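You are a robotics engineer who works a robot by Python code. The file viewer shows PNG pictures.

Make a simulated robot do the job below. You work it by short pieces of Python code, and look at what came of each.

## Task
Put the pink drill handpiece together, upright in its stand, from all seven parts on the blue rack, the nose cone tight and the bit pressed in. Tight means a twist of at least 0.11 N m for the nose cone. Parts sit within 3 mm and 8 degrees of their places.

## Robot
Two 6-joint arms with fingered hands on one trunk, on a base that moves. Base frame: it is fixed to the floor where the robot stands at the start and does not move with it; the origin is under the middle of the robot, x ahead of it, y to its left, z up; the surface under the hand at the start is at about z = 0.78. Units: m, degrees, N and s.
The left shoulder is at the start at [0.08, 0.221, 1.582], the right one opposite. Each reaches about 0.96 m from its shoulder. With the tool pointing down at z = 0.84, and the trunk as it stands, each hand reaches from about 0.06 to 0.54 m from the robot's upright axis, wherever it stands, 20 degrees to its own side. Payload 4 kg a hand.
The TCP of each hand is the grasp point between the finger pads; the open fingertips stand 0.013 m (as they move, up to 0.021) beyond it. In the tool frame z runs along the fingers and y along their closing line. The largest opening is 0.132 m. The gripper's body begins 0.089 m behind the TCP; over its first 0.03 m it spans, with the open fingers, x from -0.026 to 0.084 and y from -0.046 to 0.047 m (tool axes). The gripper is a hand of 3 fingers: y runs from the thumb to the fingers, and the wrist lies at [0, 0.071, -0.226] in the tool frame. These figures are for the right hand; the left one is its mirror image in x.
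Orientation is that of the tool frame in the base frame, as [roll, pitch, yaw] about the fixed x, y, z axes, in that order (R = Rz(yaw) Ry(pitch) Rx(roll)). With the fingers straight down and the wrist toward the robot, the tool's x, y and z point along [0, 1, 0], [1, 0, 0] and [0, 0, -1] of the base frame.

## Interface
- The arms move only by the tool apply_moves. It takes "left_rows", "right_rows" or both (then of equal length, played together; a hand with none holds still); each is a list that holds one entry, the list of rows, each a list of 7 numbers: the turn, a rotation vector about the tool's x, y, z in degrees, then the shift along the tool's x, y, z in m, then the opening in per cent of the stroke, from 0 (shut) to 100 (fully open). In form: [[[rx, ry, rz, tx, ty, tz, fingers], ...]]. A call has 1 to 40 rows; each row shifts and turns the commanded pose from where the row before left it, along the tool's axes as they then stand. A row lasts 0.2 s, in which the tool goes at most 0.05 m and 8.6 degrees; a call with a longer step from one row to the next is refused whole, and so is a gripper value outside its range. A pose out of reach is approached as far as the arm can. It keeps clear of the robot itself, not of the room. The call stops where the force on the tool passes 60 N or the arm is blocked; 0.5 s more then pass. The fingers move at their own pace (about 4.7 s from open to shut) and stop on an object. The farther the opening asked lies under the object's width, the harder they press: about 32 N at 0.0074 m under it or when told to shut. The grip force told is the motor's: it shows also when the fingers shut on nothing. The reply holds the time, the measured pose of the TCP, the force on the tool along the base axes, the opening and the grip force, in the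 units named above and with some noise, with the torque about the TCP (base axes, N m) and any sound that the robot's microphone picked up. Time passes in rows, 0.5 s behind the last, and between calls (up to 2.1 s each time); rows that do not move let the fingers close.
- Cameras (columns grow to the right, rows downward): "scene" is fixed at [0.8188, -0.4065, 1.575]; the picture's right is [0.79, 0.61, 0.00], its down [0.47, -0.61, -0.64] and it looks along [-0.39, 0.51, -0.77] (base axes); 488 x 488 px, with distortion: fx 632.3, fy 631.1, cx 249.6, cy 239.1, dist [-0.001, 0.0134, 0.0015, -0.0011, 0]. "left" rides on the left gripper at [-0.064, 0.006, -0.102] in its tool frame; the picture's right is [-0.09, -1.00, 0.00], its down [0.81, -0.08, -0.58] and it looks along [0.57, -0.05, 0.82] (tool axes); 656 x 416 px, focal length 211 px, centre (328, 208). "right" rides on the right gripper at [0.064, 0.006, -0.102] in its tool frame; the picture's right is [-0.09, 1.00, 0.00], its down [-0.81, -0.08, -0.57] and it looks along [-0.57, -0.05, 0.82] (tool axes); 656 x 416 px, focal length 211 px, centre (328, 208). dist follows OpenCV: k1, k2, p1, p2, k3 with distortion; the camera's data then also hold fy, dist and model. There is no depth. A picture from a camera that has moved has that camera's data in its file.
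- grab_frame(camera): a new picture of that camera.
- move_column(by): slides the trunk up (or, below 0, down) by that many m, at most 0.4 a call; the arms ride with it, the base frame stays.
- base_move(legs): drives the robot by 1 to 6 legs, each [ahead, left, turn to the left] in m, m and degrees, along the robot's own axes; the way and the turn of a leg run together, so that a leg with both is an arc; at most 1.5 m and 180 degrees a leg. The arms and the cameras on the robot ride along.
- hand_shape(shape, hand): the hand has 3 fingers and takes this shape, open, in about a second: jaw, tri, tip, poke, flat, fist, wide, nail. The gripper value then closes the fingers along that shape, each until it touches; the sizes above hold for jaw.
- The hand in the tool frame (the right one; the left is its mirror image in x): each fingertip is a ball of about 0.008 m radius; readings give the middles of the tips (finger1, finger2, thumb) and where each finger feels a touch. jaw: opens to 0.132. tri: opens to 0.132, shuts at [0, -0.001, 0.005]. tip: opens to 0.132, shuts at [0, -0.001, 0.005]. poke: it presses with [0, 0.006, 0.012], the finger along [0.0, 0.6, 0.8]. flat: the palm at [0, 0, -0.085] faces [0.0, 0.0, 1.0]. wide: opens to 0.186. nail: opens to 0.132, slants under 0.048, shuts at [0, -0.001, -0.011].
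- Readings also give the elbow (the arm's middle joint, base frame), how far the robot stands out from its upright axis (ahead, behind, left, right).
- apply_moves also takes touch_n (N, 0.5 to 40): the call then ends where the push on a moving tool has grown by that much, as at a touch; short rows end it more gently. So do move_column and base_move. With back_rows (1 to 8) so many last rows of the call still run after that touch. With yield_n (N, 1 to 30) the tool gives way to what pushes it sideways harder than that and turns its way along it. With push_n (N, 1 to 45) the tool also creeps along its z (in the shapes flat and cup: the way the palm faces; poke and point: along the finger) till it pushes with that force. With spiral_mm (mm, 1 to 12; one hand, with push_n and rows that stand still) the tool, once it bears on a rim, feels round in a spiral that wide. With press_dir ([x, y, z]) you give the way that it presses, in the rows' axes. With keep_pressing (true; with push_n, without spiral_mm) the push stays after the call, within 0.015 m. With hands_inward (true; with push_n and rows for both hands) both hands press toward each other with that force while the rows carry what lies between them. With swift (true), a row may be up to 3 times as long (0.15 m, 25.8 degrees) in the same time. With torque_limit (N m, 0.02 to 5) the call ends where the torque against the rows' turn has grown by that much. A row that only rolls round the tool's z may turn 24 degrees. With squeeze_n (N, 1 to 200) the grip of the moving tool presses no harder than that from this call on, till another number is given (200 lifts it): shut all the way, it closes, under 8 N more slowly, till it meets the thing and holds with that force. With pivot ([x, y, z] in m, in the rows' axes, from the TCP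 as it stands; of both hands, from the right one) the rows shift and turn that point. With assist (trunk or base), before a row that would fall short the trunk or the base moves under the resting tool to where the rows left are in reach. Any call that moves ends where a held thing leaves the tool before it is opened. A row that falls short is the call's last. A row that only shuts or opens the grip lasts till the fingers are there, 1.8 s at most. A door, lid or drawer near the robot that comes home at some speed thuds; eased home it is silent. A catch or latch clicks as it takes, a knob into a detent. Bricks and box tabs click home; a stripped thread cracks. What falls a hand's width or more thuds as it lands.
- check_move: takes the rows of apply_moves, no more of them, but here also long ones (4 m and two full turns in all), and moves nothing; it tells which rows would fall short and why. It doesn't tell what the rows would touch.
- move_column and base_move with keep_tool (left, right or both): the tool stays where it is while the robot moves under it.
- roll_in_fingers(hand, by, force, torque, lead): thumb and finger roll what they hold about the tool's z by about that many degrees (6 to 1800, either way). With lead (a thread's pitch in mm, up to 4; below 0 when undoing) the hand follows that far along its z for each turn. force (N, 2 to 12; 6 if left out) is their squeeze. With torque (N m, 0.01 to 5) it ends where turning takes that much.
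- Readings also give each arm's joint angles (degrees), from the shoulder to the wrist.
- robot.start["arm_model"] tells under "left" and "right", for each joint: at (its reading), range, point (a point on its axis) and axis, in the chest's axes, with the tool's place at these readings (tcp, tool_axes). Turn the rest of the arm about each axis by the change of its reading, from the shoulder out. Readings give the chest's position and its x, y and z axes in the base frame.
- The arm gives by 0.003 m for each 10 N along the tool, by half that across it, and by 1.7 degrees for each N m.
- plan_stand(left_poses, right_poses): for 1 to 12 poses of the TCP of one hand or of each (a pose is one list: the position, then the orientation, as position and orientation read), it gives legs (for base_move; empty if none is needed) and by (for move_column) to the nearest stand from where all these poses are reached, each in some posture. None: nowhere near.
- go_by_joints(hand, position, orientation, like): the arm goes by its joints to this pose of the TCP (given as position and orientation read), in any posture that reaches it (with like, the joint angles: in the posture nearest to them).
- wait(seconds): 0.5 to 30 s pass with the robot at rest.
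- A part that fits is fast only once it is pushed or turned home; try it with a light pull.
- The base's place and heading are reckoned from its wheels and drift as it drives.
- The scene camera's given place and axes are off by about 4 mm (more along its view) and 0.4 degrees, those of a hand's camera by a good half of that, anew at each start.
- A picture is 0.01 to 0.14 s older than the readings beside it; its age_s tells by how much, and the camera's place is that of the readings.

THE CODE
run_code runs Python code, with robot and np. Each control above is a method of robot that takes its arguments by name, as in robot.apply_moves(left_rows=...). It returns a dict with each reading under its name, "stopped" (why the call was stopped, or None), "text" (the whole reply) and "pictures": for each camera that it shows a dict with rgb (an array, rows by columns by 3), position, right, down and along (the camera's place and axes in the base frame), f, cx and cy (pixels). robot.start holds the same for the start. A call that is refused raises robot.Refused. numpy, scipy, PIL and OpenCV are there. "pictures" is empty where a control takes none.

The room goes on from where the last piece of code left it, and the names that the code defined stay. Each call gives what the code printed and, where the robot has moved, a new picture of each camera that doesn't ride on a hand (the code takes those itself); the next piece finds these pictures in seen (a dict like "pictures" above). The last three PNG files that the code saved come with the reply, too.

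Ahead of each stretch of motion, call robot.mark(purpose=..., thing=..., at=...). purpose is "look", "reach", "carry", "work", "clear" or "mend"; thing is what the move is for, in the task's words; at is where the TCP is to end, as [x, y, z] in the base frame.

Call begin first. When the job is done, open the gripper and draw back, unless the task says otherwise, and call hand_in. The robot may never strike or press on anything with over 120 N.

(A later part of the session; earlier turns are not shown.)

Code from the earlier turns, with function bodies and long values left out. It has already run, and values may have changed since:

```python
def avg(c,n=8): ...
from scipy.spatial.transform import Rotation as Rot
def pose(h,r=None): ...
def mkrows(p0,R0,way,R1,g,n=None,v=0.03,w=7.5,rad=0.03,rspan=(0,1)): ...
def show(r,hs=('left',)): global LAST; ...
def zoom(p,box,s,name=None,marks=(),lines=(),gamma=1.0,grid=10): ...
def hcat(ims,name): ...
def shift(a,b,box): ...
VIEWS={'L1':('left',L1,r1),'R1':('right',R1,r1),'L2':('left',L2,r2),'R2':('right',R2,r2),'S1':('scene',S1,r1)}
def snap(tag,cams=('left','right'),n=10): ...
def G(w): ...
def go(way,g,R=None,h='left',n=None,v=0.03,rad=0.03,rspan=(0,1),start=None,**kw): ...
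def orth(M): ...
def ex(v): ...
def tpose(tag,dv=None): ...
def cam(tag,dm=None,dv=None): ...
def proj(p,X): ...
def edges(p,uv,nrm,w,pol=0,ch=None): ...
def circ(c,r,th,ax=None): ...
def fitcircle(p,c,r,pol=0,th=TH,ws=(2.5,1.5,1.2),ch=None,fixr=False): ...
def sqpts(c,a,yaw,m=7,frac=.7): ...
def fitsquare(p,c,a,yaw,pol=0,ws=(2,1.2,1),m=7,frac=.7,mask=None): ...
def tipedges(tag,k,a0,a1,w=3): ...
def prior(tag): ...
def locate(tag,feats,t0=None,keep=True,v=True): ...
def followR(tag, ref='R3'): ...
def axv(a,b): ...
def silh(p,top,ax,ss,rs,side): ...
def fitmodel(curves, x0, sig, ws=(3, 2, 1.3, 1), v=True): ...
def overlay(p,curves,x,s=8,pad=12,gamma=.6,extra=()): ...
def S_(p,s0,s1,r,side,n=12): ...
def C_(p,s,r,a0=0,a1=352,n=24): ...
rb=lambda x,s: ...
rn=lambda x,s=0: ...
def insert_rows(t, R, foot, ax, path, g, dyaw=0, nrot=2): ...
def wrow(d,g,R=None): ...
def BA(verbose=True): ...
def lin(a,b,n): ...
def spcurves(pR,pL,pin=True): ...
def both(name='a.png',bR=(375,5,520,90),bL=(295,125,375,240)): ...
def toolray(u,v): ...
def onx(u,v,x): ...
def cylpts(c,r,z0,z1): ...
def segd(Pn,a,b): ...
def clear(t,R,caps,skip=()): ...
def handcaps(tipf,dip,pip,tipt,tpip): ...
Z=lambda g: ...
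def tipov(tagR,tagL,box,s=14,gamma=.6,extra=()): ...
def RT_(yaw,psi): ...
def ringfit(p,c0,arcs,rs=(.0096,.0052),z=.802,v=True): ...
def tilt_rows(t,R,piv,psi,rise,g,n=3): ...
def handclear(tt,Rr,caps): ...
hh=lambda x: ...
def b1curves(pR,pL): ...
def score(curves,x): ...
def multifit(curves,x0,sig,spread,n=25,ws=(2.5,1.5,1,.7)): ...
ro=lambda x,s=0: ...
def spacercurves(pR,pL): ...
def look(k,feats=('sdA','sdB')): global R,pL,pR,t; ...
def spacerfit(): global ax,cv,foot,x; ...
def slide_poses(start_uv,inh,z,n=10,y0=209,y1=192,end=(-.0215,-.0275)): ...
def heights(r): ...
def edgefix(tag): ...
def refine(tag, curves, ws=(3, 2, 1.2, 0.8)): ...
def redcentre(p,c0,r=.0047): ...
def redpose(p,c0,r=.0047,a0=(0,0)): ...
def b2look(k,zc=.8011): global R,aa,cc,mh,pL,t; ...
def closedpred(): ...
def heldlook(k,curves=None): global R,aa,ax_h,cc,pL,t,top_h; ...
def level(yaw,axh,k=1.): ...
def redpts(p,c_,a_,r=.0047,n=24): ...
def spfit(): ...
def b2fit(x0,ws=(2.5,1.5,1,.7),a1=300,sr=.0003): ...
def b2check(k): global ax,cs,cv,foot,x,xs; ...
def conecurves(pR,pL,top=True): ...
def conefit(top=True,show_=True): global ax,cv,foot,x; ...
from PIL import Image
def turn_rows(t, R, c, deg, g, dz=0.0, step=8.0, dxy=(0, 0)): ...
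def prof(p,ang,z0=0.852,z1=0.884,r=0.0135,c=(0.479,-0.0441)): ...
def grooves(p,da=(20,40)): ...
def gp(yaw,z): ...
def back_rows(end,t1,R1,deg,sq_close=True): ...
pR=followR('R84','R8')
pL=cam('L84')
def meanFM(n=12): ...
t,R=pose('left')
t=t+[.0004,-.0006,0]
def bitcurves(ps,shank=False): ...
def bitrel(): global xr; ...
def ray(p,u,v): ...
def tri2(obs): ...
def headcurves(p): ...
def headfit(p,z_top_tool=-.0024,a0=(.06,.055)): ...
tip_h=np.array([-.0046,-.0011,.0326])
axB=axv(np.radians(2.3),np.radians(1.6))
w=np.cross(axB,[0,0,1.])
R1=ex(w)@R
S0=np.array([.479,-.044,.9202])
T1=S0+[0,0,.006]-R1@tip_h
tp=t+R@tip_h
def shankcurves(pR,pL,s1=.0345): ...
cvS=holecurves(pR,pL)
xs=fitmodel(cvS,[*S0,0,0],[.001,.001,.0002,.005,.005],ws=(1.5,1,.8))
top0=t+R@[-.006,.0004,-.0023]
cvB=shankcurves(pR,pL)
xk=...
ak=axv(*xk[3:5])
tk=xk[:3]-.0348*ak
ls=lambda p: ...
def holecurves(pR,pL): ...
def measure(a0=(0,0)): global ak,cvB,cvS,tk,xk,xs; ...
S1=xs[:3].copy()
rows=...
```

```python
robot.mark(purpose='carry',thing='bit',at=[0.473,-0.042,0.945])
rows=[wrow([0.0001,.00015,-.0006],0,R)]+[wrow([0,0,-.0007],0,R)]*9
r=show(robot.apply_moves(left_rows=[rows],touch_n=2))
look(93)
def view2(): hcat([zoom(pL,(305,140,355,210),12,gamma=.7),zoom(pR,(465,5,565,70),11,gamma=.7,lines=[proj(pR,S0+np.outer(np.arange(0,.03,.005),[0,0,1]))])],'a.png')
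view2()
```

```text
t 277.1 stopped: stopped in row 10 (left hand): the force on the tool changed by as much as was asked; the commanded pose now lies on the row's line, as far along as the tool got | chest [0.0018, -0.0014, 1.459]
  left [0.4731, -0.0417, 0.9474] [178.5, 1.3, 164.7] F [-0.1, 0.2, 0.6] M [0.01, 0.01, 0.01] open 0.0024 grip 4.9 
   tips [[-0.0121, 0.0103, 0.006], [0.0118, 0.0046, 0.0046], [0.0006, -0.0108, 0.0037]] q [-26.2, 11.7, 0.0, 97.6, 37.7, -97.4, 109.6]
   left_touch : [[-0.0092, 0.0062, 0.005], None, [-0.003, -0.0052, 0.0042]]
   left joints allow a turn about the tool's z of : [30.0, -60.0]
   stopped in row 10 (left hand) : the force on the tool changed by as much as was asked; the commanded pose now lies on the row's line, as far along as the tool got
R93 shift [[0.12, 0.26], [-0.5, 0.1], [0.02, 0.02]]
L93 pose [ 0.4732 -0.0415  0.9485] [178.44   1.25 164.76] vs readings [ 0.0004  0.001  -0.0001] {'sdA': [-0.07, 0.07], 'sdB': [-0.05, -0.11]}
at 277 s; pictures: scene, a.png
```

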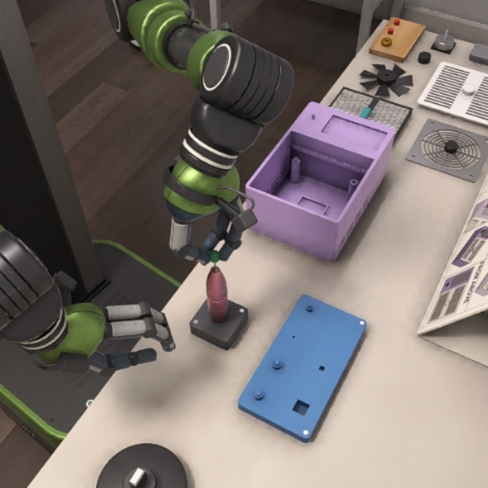

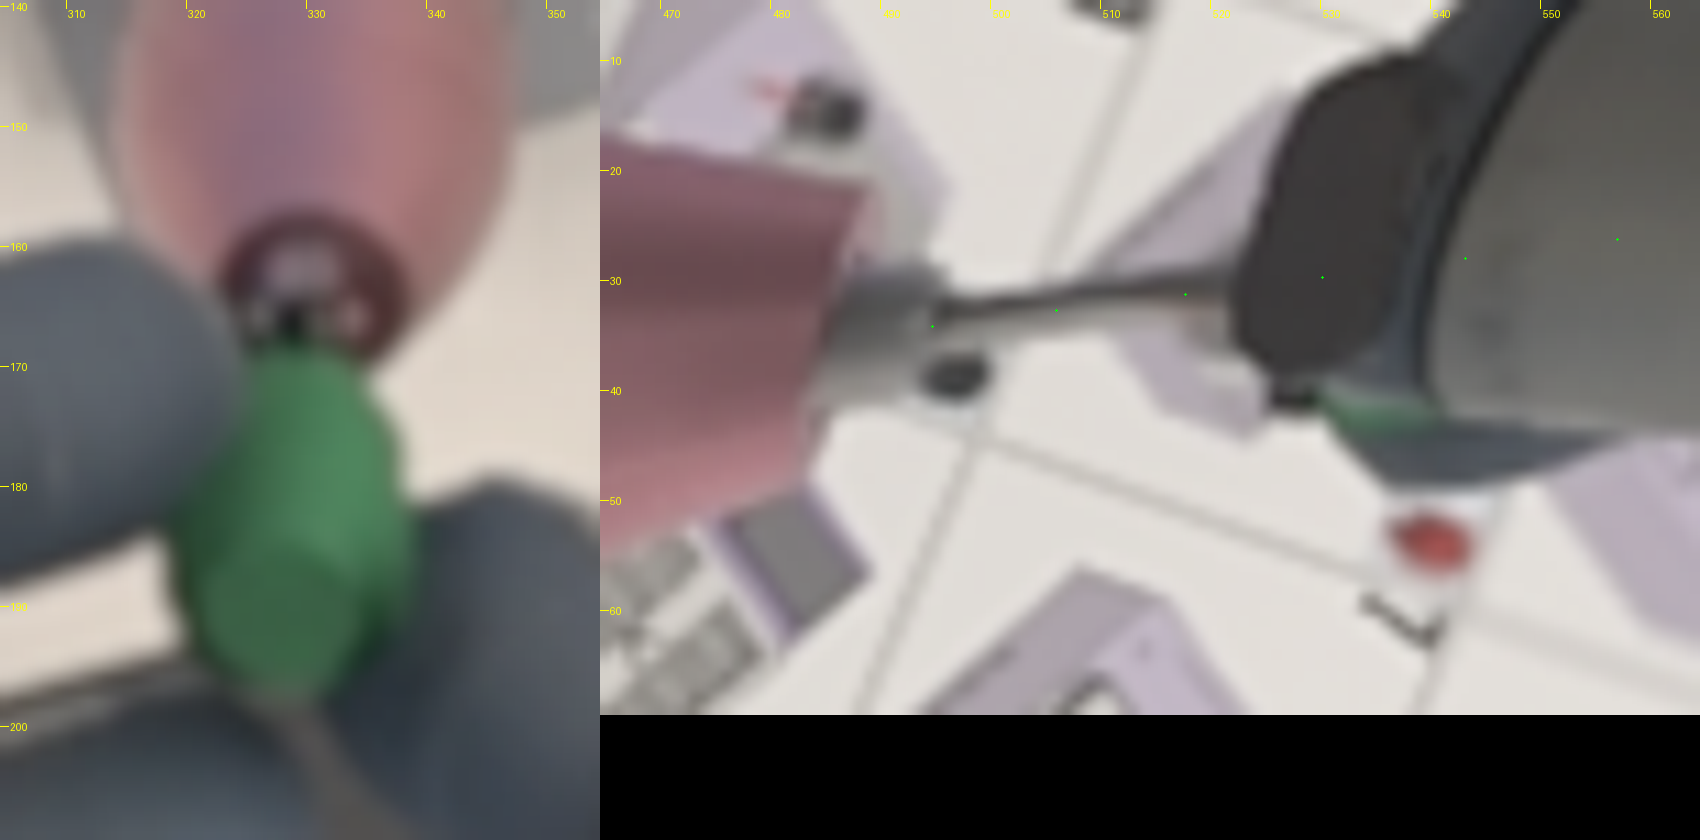

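```python
robot.mark(purpose='work',thing='bit',at=[0.473,-0.042,0.940])
rows=[Z(0)]+[wrow([0,-.0001,-.0006],0,R)]*3+[wrow([0,0,-.0007],0,R)]*12
r=show(robot.apply_moves(left_rows=[rows],touch_n=9,squeeze_n=8))
look(94); view2(); xh,cvh=headfit(pL,a0=(0,0)); print('top in tool',R.T@(xh[:3]-t))
```

```text
t 280.7 stopped: None | chest [0.0013, -0.0014, 1.459]
  left [0.474, -0.0424, 0.9386] [178.2, 1.4, 164.8] F [0.9, -0.6, 4.1] M [-0.02, -0.03, 0.0] open 0.0034 grip 8.0 
   tips [[-0.0121, 0.0103, 0.006], [0.0115, 0.0026, 0.0035], [0.0002, -0.0095, 0.0033]] q [-26.2, 11.7, 0.0, 96.1, 37.4, -96.3, 108.8]
   left_touch : [[-0.0089, 0.0071, 0.0054], None, [-0.0023, -0.0045, 0.0029]]
   left joints allow a turn about the tool's z of : [30.0, -60.0]
   heard : snap
R94 shift [[0.18, 0.41], [-0.52, 0.19], [0.04, 0.01]]
L94 pose [ 0.4739 -0.0417  0.9394] [178.21   1.33 164.88] vs readings [-0.0002  0.0008  0.0002] {'sdA': [-0.12, 0.05], 'sdB': [0.03, -0.01]}
fit [ 0.4792 -0.0422  0.9421 -0.0357  0.0662] 
  sd [0.0002 0.0001 0.0003 0.0221 0.0205] [(19, 0.15), (9, 0.01), (10, -0.08)]
top in tool [-0.0053  0.001  -0.0025]
at 281 s; pictures: scene, a.png
```

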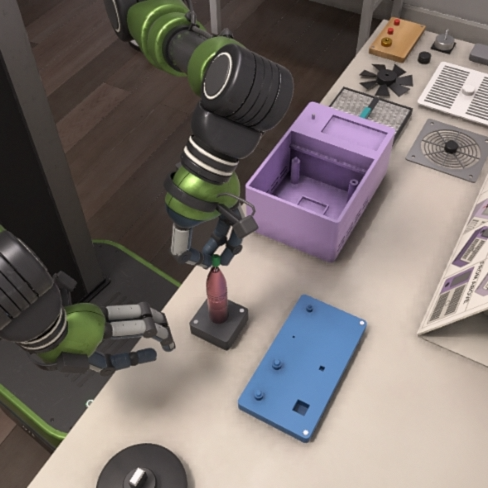

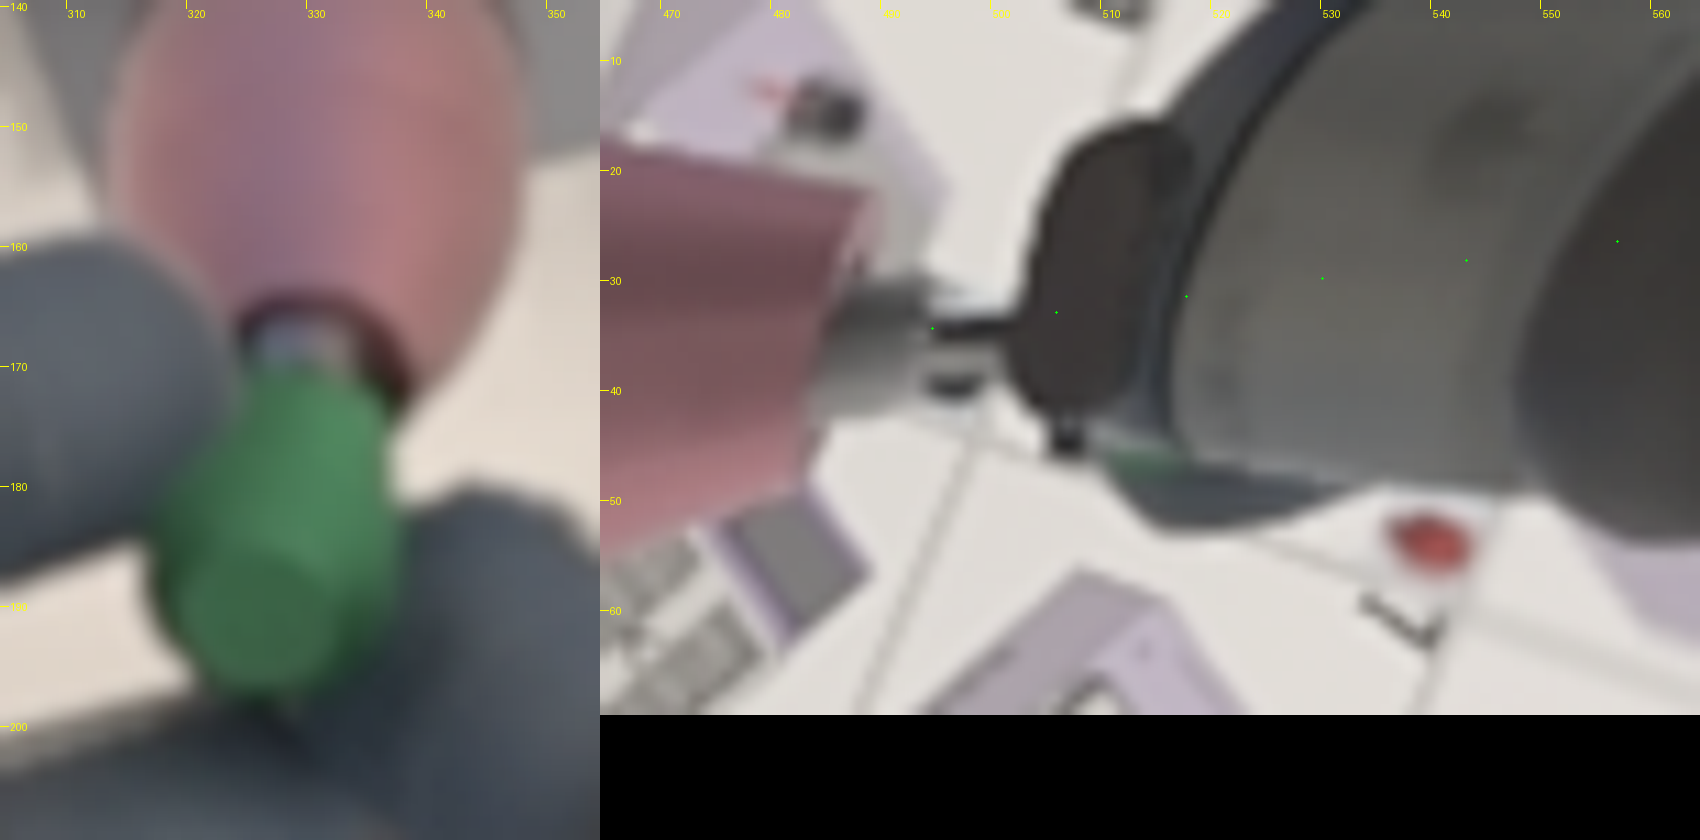

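```python
rows=[wrow([-.0002,-.0003,.0004],0,R)]*3+[wrow([0,0,.0004],0,R)]*4+[Z(0)]*3
r=show(robot.apply_moves(left_rows=[rows],touch_n=7))
look(95); view2(); xh,cvh=headfit(pL,a0=(0,0)); print('top in tool',R.T@(xh[:3]-t))
```

```text
t 283.1 stopped: None | chest [0.0018, -0.0014, 1.459]
  left [0.4716, -0.0419, 0.9391] [178.1, 1.1, 164.8] F [-0.7, 0.5, -0.4] M [-0.01, 0.0, 0.01] open 0.0028 grip 8.7 
   tips [[-0.0121, 0.0103, 0.006], [0.0115, 0.0026, 0.0035], [0.0004, -0.0094, 0.0041]] q [-26.4, 11.6, 0.0, 96.4, 37.3, -96.4, 109.1]
   left_mean force : [0.33, 0.14, 0.22]
   left_touch : [[-0.0088, 0.0066, 0.0054], None, [-0.0034, -0.0043, 0.0043]]
   right_mean force : [-0.18, -0.12, -0.23]
   left joints allow a turn about the tool's z of : [30.0, -60.0]
R95 shift [[0.09, 0.44], [-0.61, 0.24], [0.01, 0.02]]
L95 pose [ 0.4725 -0.0423  0.9399] [178.08   1.09 164.83] vs readings [ 0.0005  0.0008 -0.0001] {'sdA': [-0.08, 0.01], 'sdB': [-0.03, -0.06]}
fit [ 0.478  -0.0433  0.9424 -0.033   0.0418] 
  sd [0.0002 0.0001 0.0003 0.0192 0.0195] [(17, 0.08), (11, -0.02), (7, -0.2)]
top in tool [-0.0056  0.0005 -0.0024]
at 283 s; pictures: scene, a.png
```

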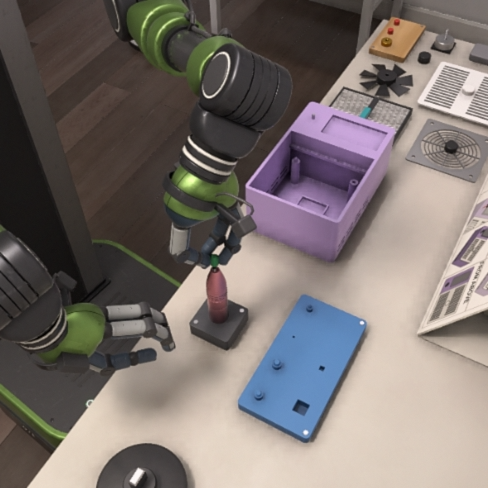

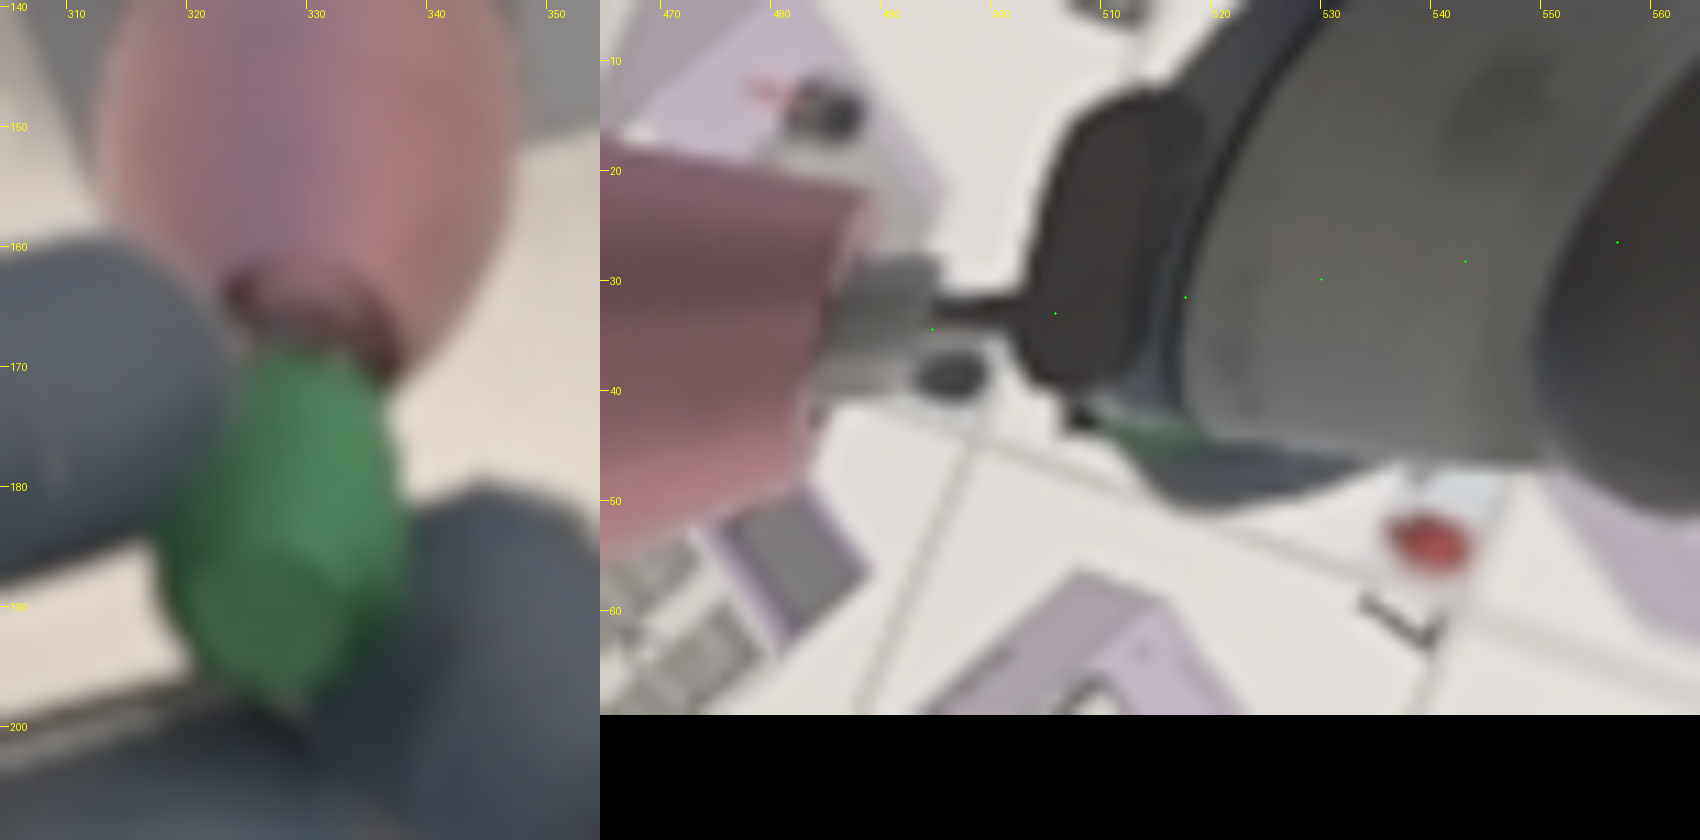

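```python
rows=[wrow([0,0,.0004],0,R)]*8
r=show(robot.apply_moves(left_rows=[rows],touch_n=2.0))
look(96); view2(); xh,cvh=headfit(pL,a0=(0,0)); print('top in tool',R.T@(xh[:3]-t))
```

```text
t 285.5 stopped: stopped in row 8 (left hand): the force on the tool changed by as much as was asked; the commanded pose now lies on the row's line, as far along as the tool got | chest [0.002, -0.0013, 1.459]
  left [0.4718, -0.0432, 0.9423] [178.1, 1.1, 164.8] F [-0.1, 0.3, -1.7] M [0.01, 0.0, -0.02] open 0.0029 grip 7.9 
   tips [[-0.0121, 0.0103, 0.006], [0.0115, 0.0026, 0.0035], [0.0004, -0.0094, 0.0041]] q [-26.5, 11.7, 0.0, 96.7, 37.3, -96.7, 109.4]
   left_touch : [[-0.0091, 0.0063, 0.0048], None, [-0.004, -0.0043, 0.0041]]
   left joints allow a turn about the tool's z of : [30.0, -60.0]
   stopped in row 8 (left hand) : the force on the tool changed by as much as was asked; the commanded pose now lies on the row's line, as far along as the tool got
R96 shift [[0.0, 0.45], [-0.66, 0.23], [-0.03, 0.0]]
L96 pose [ 0.4725 -0.0431  0.9427] [178.13   1.15 164.81] vs readings [ 0.0004  0.0003 -0.0001] {'sdA': [-0.05, 0.01], 'sdB': [0.01, -0.06]}
fit [ 0.4783 -0.0444  0.9453 -0.0019 -0.0007] 
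  sd [0.0002 0.0001 0.0003 0.0162 0.0148] [(18, -0.04), (11, -0.03), (6, -0.13)]
top in tool [-0.006   0.0003 -0.0024]
at 286 s; pictures: scene, a.png
```

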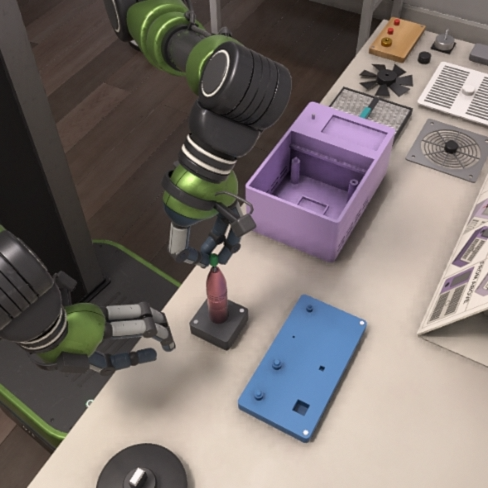

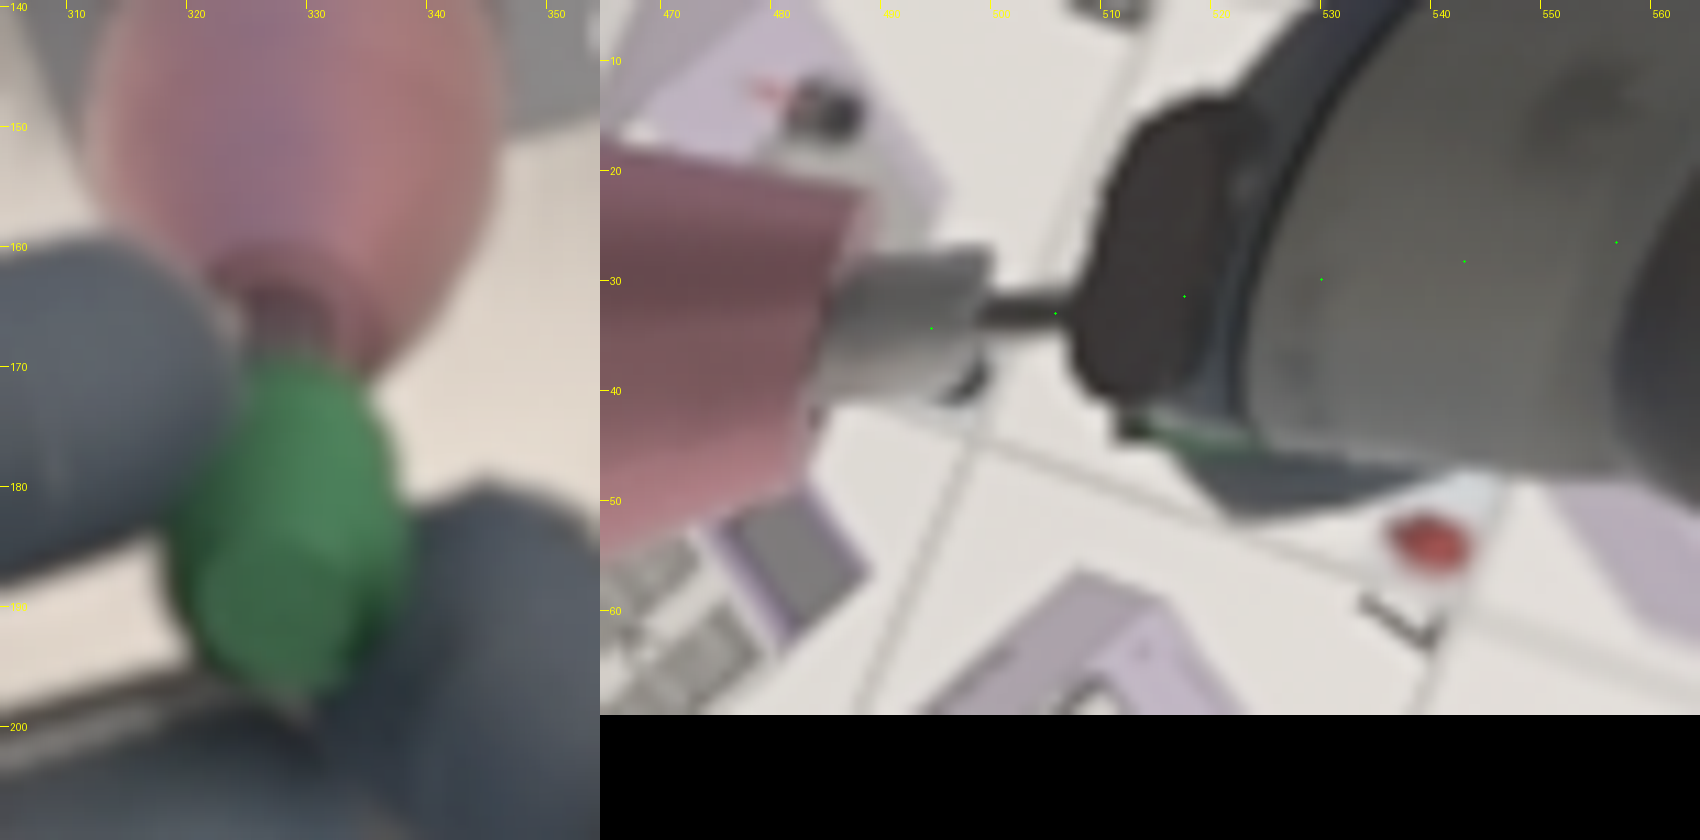

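```python
rows=[wrow([0.00005,-.0001,-.0007],0,R)]*4+[wrow([0,0,-.0006],0,R)]*7
r=show(robot.apply_moves(left_rows=[rows],touch_n=8.0))
look(97); view2(); xh,cvh=headfit(pL,a0=(0,0)); print('top in tool',R.T@(xh[:3]-t))
```

```text
t 288.1 stopped: None | chest [0.0025, -0.001, 1.4591]
  left [0.4744, -0.0417, 0.9392] [178.2, 1.3, 164.8] F [0.7, 0.5, 7.0] M [-0.02, -0.04, -0.01] open 0.0029 grip 8.1 
   tips [[-0.0118, 0.0109, 0.0047], [0.0115, 0.0026, 0.0035], [0.0003, -0.0094, 0.0035]] q [-26.5, 11.6, 0.0, 96.1, 37.3, -96.1, 108.8]
   left_touch : [[-0.009, 0.006, 0.0054], None, [-0.0021, -0.0033, 0.0035]]
   left joints allow a turn about the tool's z of : [30.0, -60.0]
R97 shift [[0.18, 0.65], [-0.63, 0.39], [0.03, 0.05]]
L97 pose [ 0.4733 -0.0427  0.9396] [178.21   1.28 164.82] vs readings [-0.0009 -0.0004 -0.0001] {'sdA': [0.07, 0.21], 'sdB': [-0.01, -0.14]}
fit [ 0.4783 -0.0438  0.9423 -0.0649  0.0159] 
  sd [0.0002 0.0001 0.0003 0.0199 0.0173] [(19, 0.2), (8, 0.06), (9, -0.0)]
top in tool [-0.0052  0.0004 -0.0025]
at 288 s; pictures: scene, a.png
```

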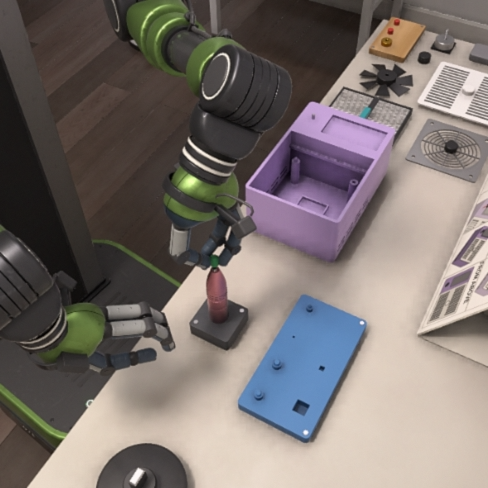

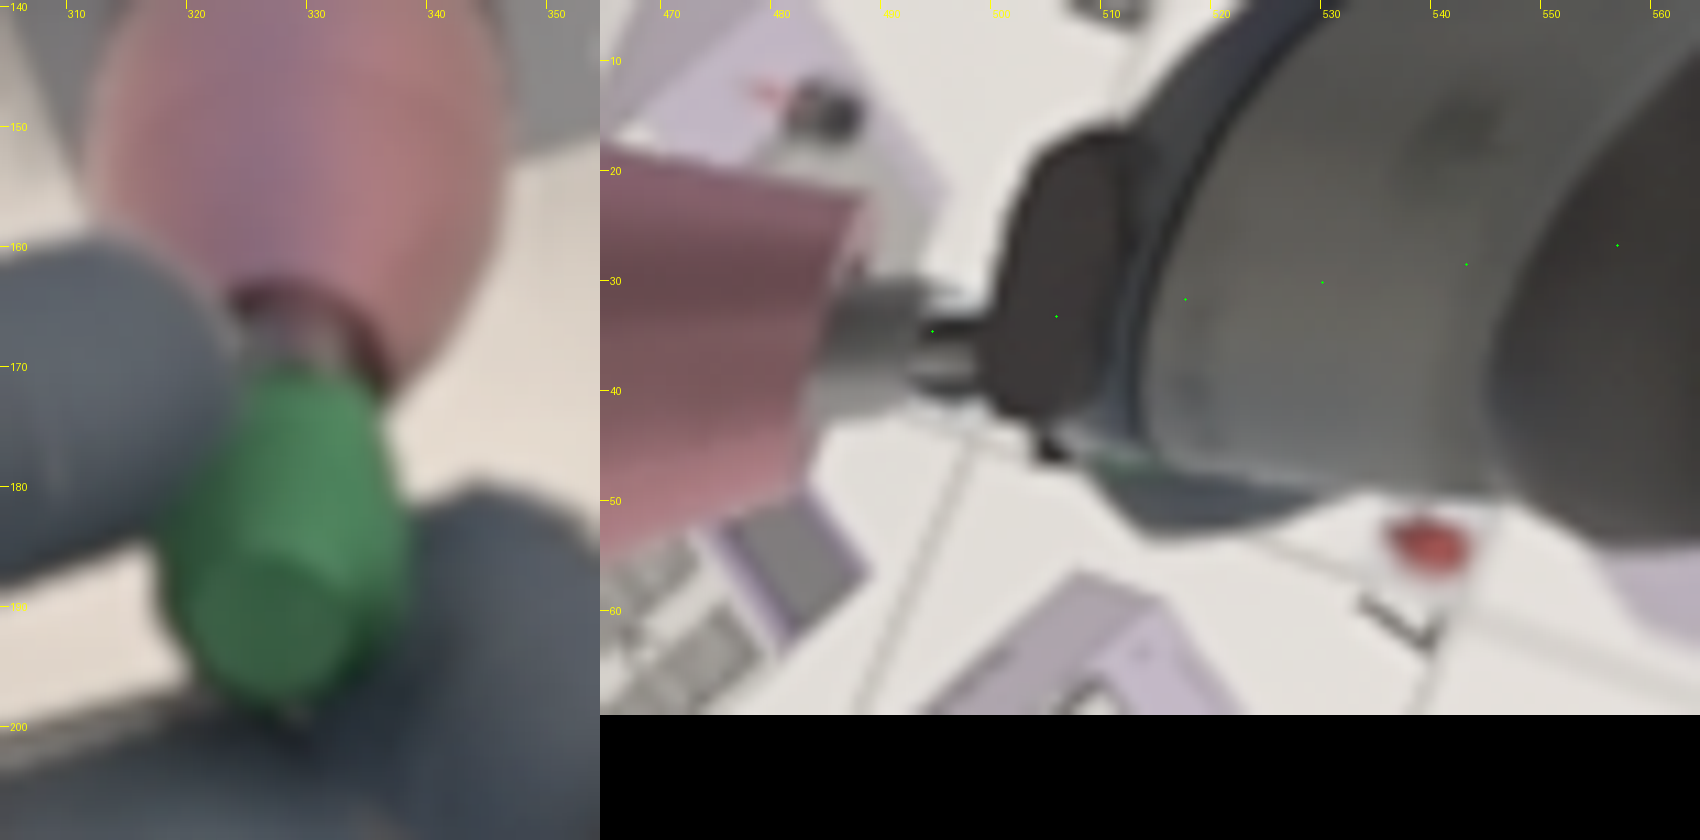

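```python
robot.mark(purpose='clear',thing='bit',at=[0.473,-0.04,1.0])
rows=[wrow([0,0,.0008],0,R),wrow([0,0,.0008],0,R),Z(G(.025))]+[wrow([0,0,dz],G(.06),R) for dz in (.003,.007,.011,.014,.014,.009,.003)]
r=show(robot.apply_moves(left_rows=[rows]))
look(98)
Image.fromarray(pR['rgb']).resize((1312,832),Image.LANCZOS).save('b.png')
hcat([zoom(pL,(290,100,370,200),8,gamma=.7),zoom(pR,(315,0,575,90),5,gamma=.7,lines=[proj(pR,S0+np.outer(np.arange(-.11,.03,.005),[0,0,1]))])],'a.png')
```

```text
t 291.6 stopped: None | chest [0.0039, 0.0, 1.4589]
  left [0.4729, -0.0443, 0.9981] [178.3, 1.0, 164.9] F [0.2, -0.4, 0.8] M [0.02, -0.01, 0.01] open 0.0599 grip 0.1 
   tips [[-0.0128, 0.0383, 0.0049], [0.0127, 0.0378, 0.0049], [-0.0007, -0.0387, 0.0038]] q [-26.4, 14.3, 0.0, 102.9, 38.3, -103.7, 114.8]
   left joints allow a turn about the tool's z of : [20.0, -60.0]
R98 shift [[0.09, 0.41], [-0.64, 0.22], [0.02, -0.0]]
L98 pose [ 0.4742 -0.0428  0.9985] [178.2    1.04 164.86] vs readings [ 0.0011  0.0011 -0.0001] {'sdA': [-0.12, -0.07], 'sdB': [-0.05, -0.03]}
at 292 s; pictures: scene, b.png, a.png
```

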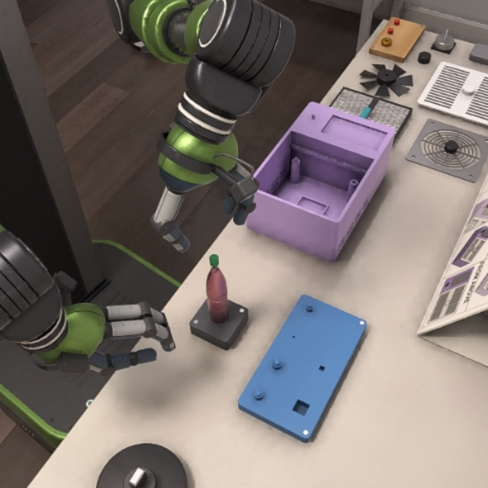

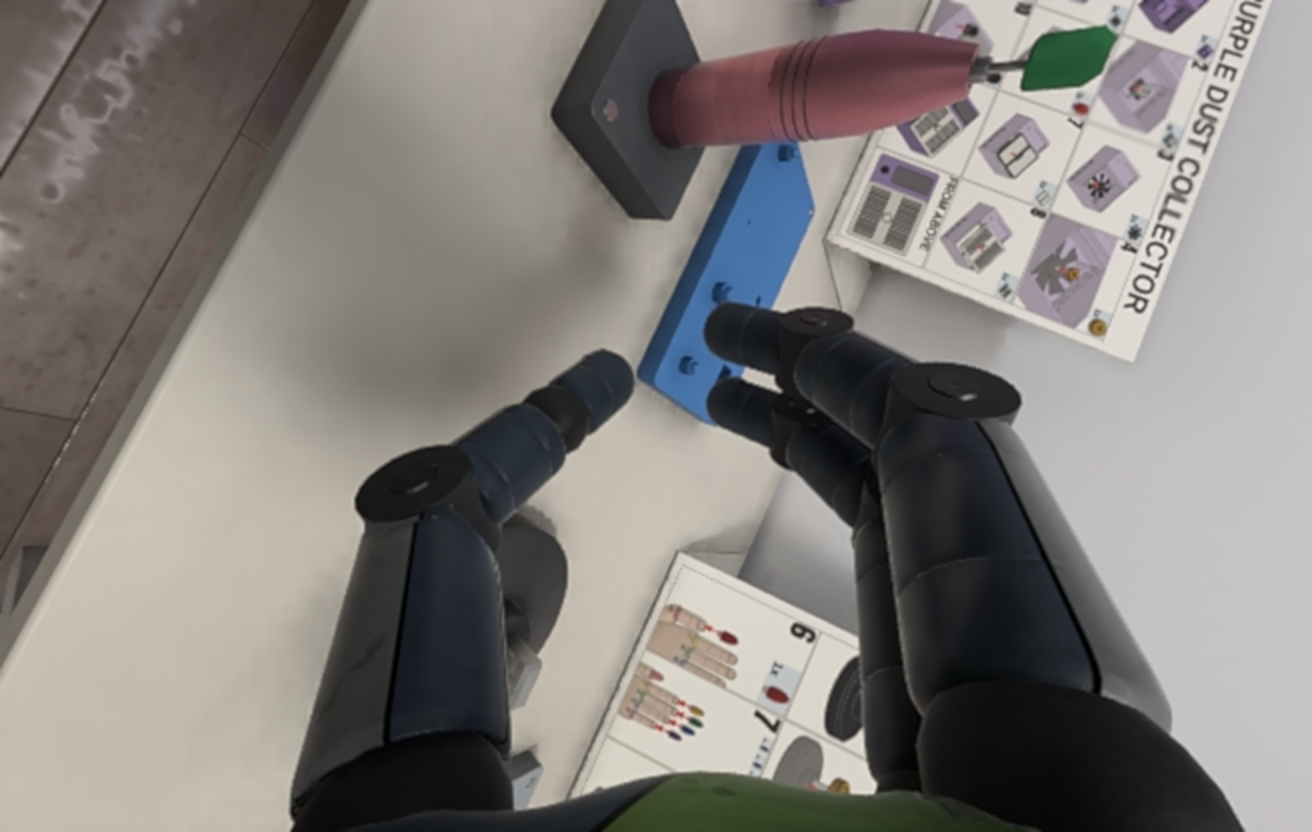

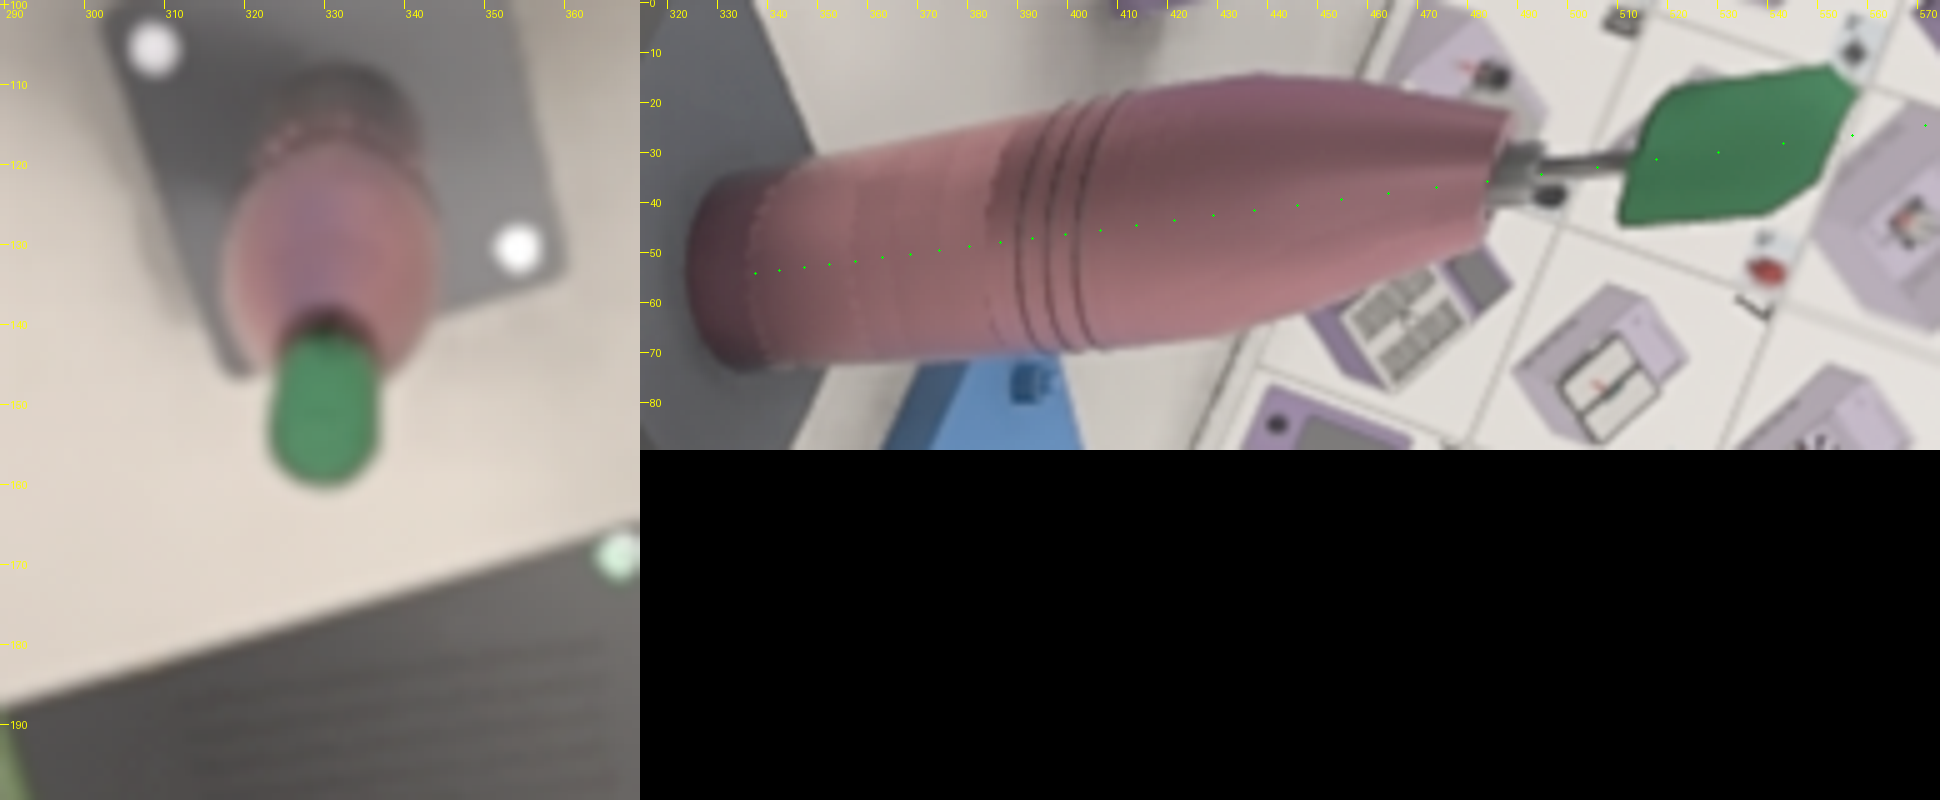

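```python
tl,Rl=pose('left'); tr,Rr=pose('right')
eL=tl+[-.05,.09,.035]; eR=tr+[-.04,-.06,.06]
robot.mark(purpose='clear',thing='drill handpiece',at=[float(v) for v in eL])
rl=mkrows(tl,Rl,[eL],Rl,G(.08),n=9); rr=mkrows(tr,Rr,[eR],Rr,G(.06),n=9)
c=robot.check_move(left_rows=[rl],right_rows=[rr])['text']; print(c)
if c.startswith('every row'):
    r=show(robot.apply_moves(left_rows=[rl],right_rows=[rr]),('left','right'))
s0=robot.start['pictures']['scene']['rgb']; s1=robot.grab_frame(camera='scene')['pictures']['scene']['rgb']
Image.fromarray(np.hstack([s0,s1])).resize((1756,878),Image.LANCZOS).save('a.png')
Image.fromarray(avg('right',5)['rgb']).resize((1312,832),Image.LANCZOS).save('b.png')
```

```text
every row is in reach
left fingertips at the last pose, as now bent (base frame): [[0.445, 0.081, 1.029], [0.421, 0.087, 1.028], [0.413, 0.01, 1.027]]
right fingertips at the last pose, as now bent (base frame): [[0.433, -0.201, 0.952], [0.454, -0.214, 0.952], [0.43, -0.228, 0.924]]
t 294.5 stopped: None | chest [0.0035, 0.0002, 1.4589]
  left [0.4256, 0.0478, 1.031] [178.5, 1.6, 164.9] F [0.3, -0.6, 0.0] M [-0.02, 0.02, -0.01] open 0.0783 grip 0.1 
   tips [[-0.0119, 0.0466, 0.005], [0.0122, 0.0483, 0.0043], [-0.0007, -0.0489, 0.0046]] q [-17.1, 5.0, 0.0, 121.1, 43.4, -115.1, 114.3]
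  right [0.4345, -0.2205, 0.9408] [129.9, 0.0, 147.1] F [-0.1, -0.1, 0.3] M [-0.02, 0.02, 0.01] open 0.0597 grip 0.1 
   tips [[0.0125, 0.0372, 0.0051], [-0.0116, 0.0373, 0.0051], [0.0008, -0.0398, 0.0039]] q [20.4, -11.3, 0.0, 117.2, 10.1, -103.4, -74.9]
   left joints allow a turn about the tool's z of : [0.0, -70.0]
   right joints allow a turn about the tool's z of : [20.0, -70.0]
at 295 s; pictures: scene, a.png, b.png
```

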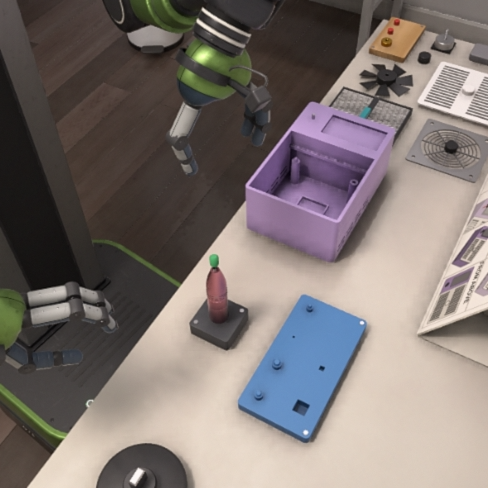

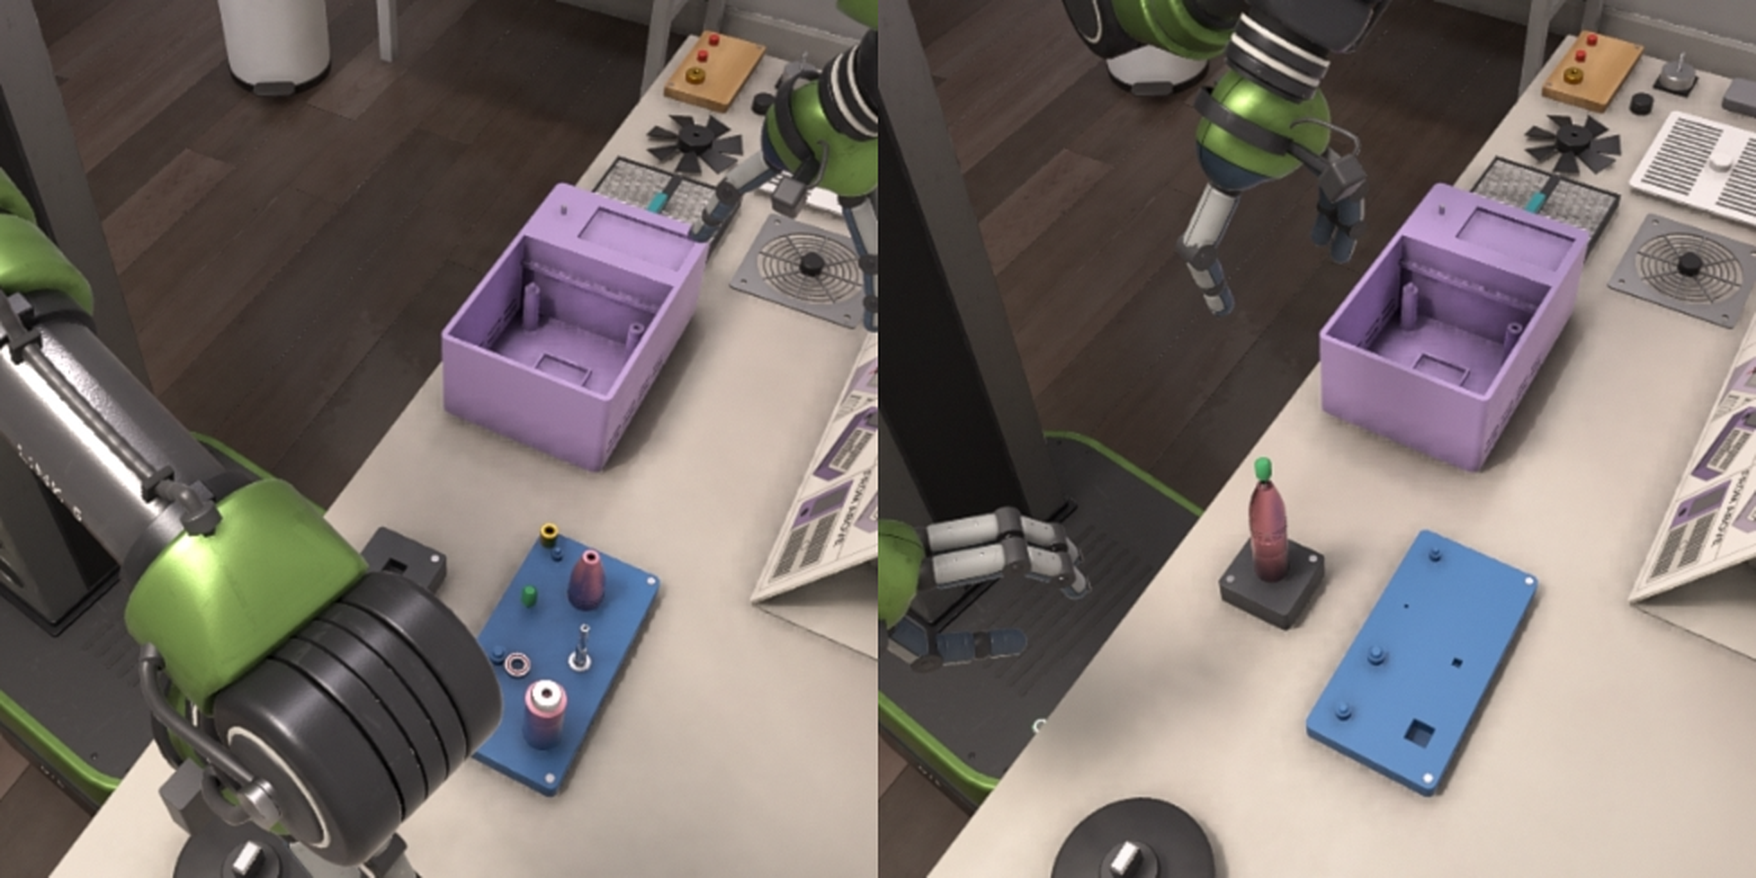

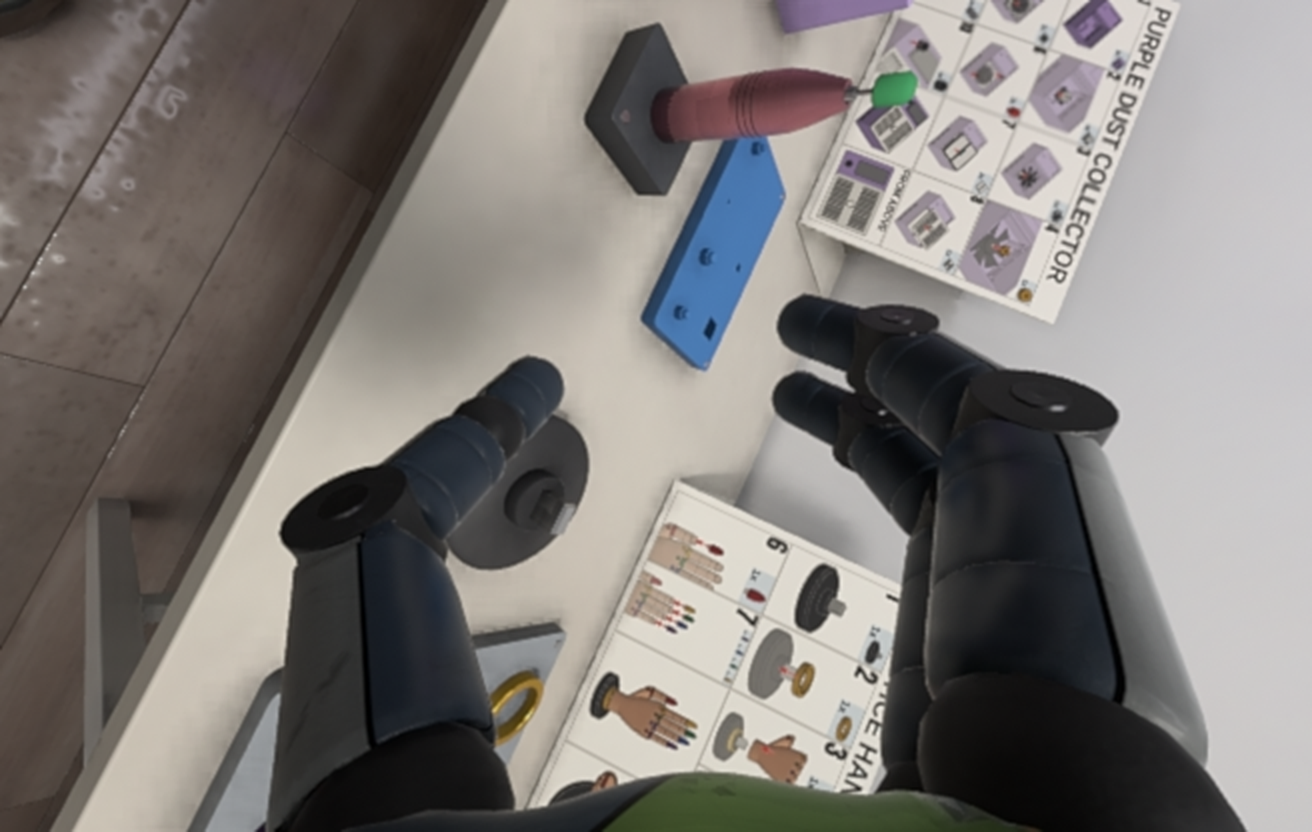

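```python
print([k for k in VIEWS if k[0]=='S'])
X,res=tri2([(cam('L98'),367,169),(cam([k for k in VIEWS if k[0]=='S'][0]),90,403)]); print(X,res)
ims=[]
for k in [k for k in VIEWS if k[0]=='S'][:5]: ims.append(zoom(cam(k),(70,383,110,423),6))
ims.append(zoom({'rgb':s1},(70,383,110,423),6)); hcat(ims,'a.png')
```

```text
['S1', 'S8']
[ 0.147  -0.1358  0.2487] [array([-0.09, -0.36]), array([-0.89, -0.36])]
at 295 s; pictures: a.png
```

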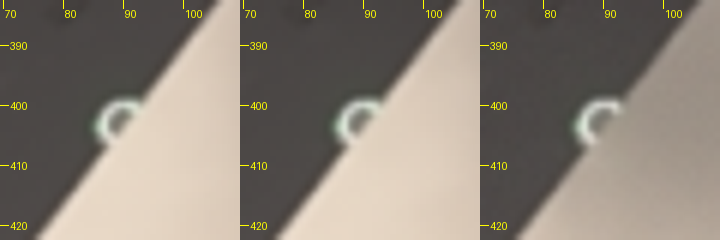

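Request:
hand_in()

```text
Handed in.
```

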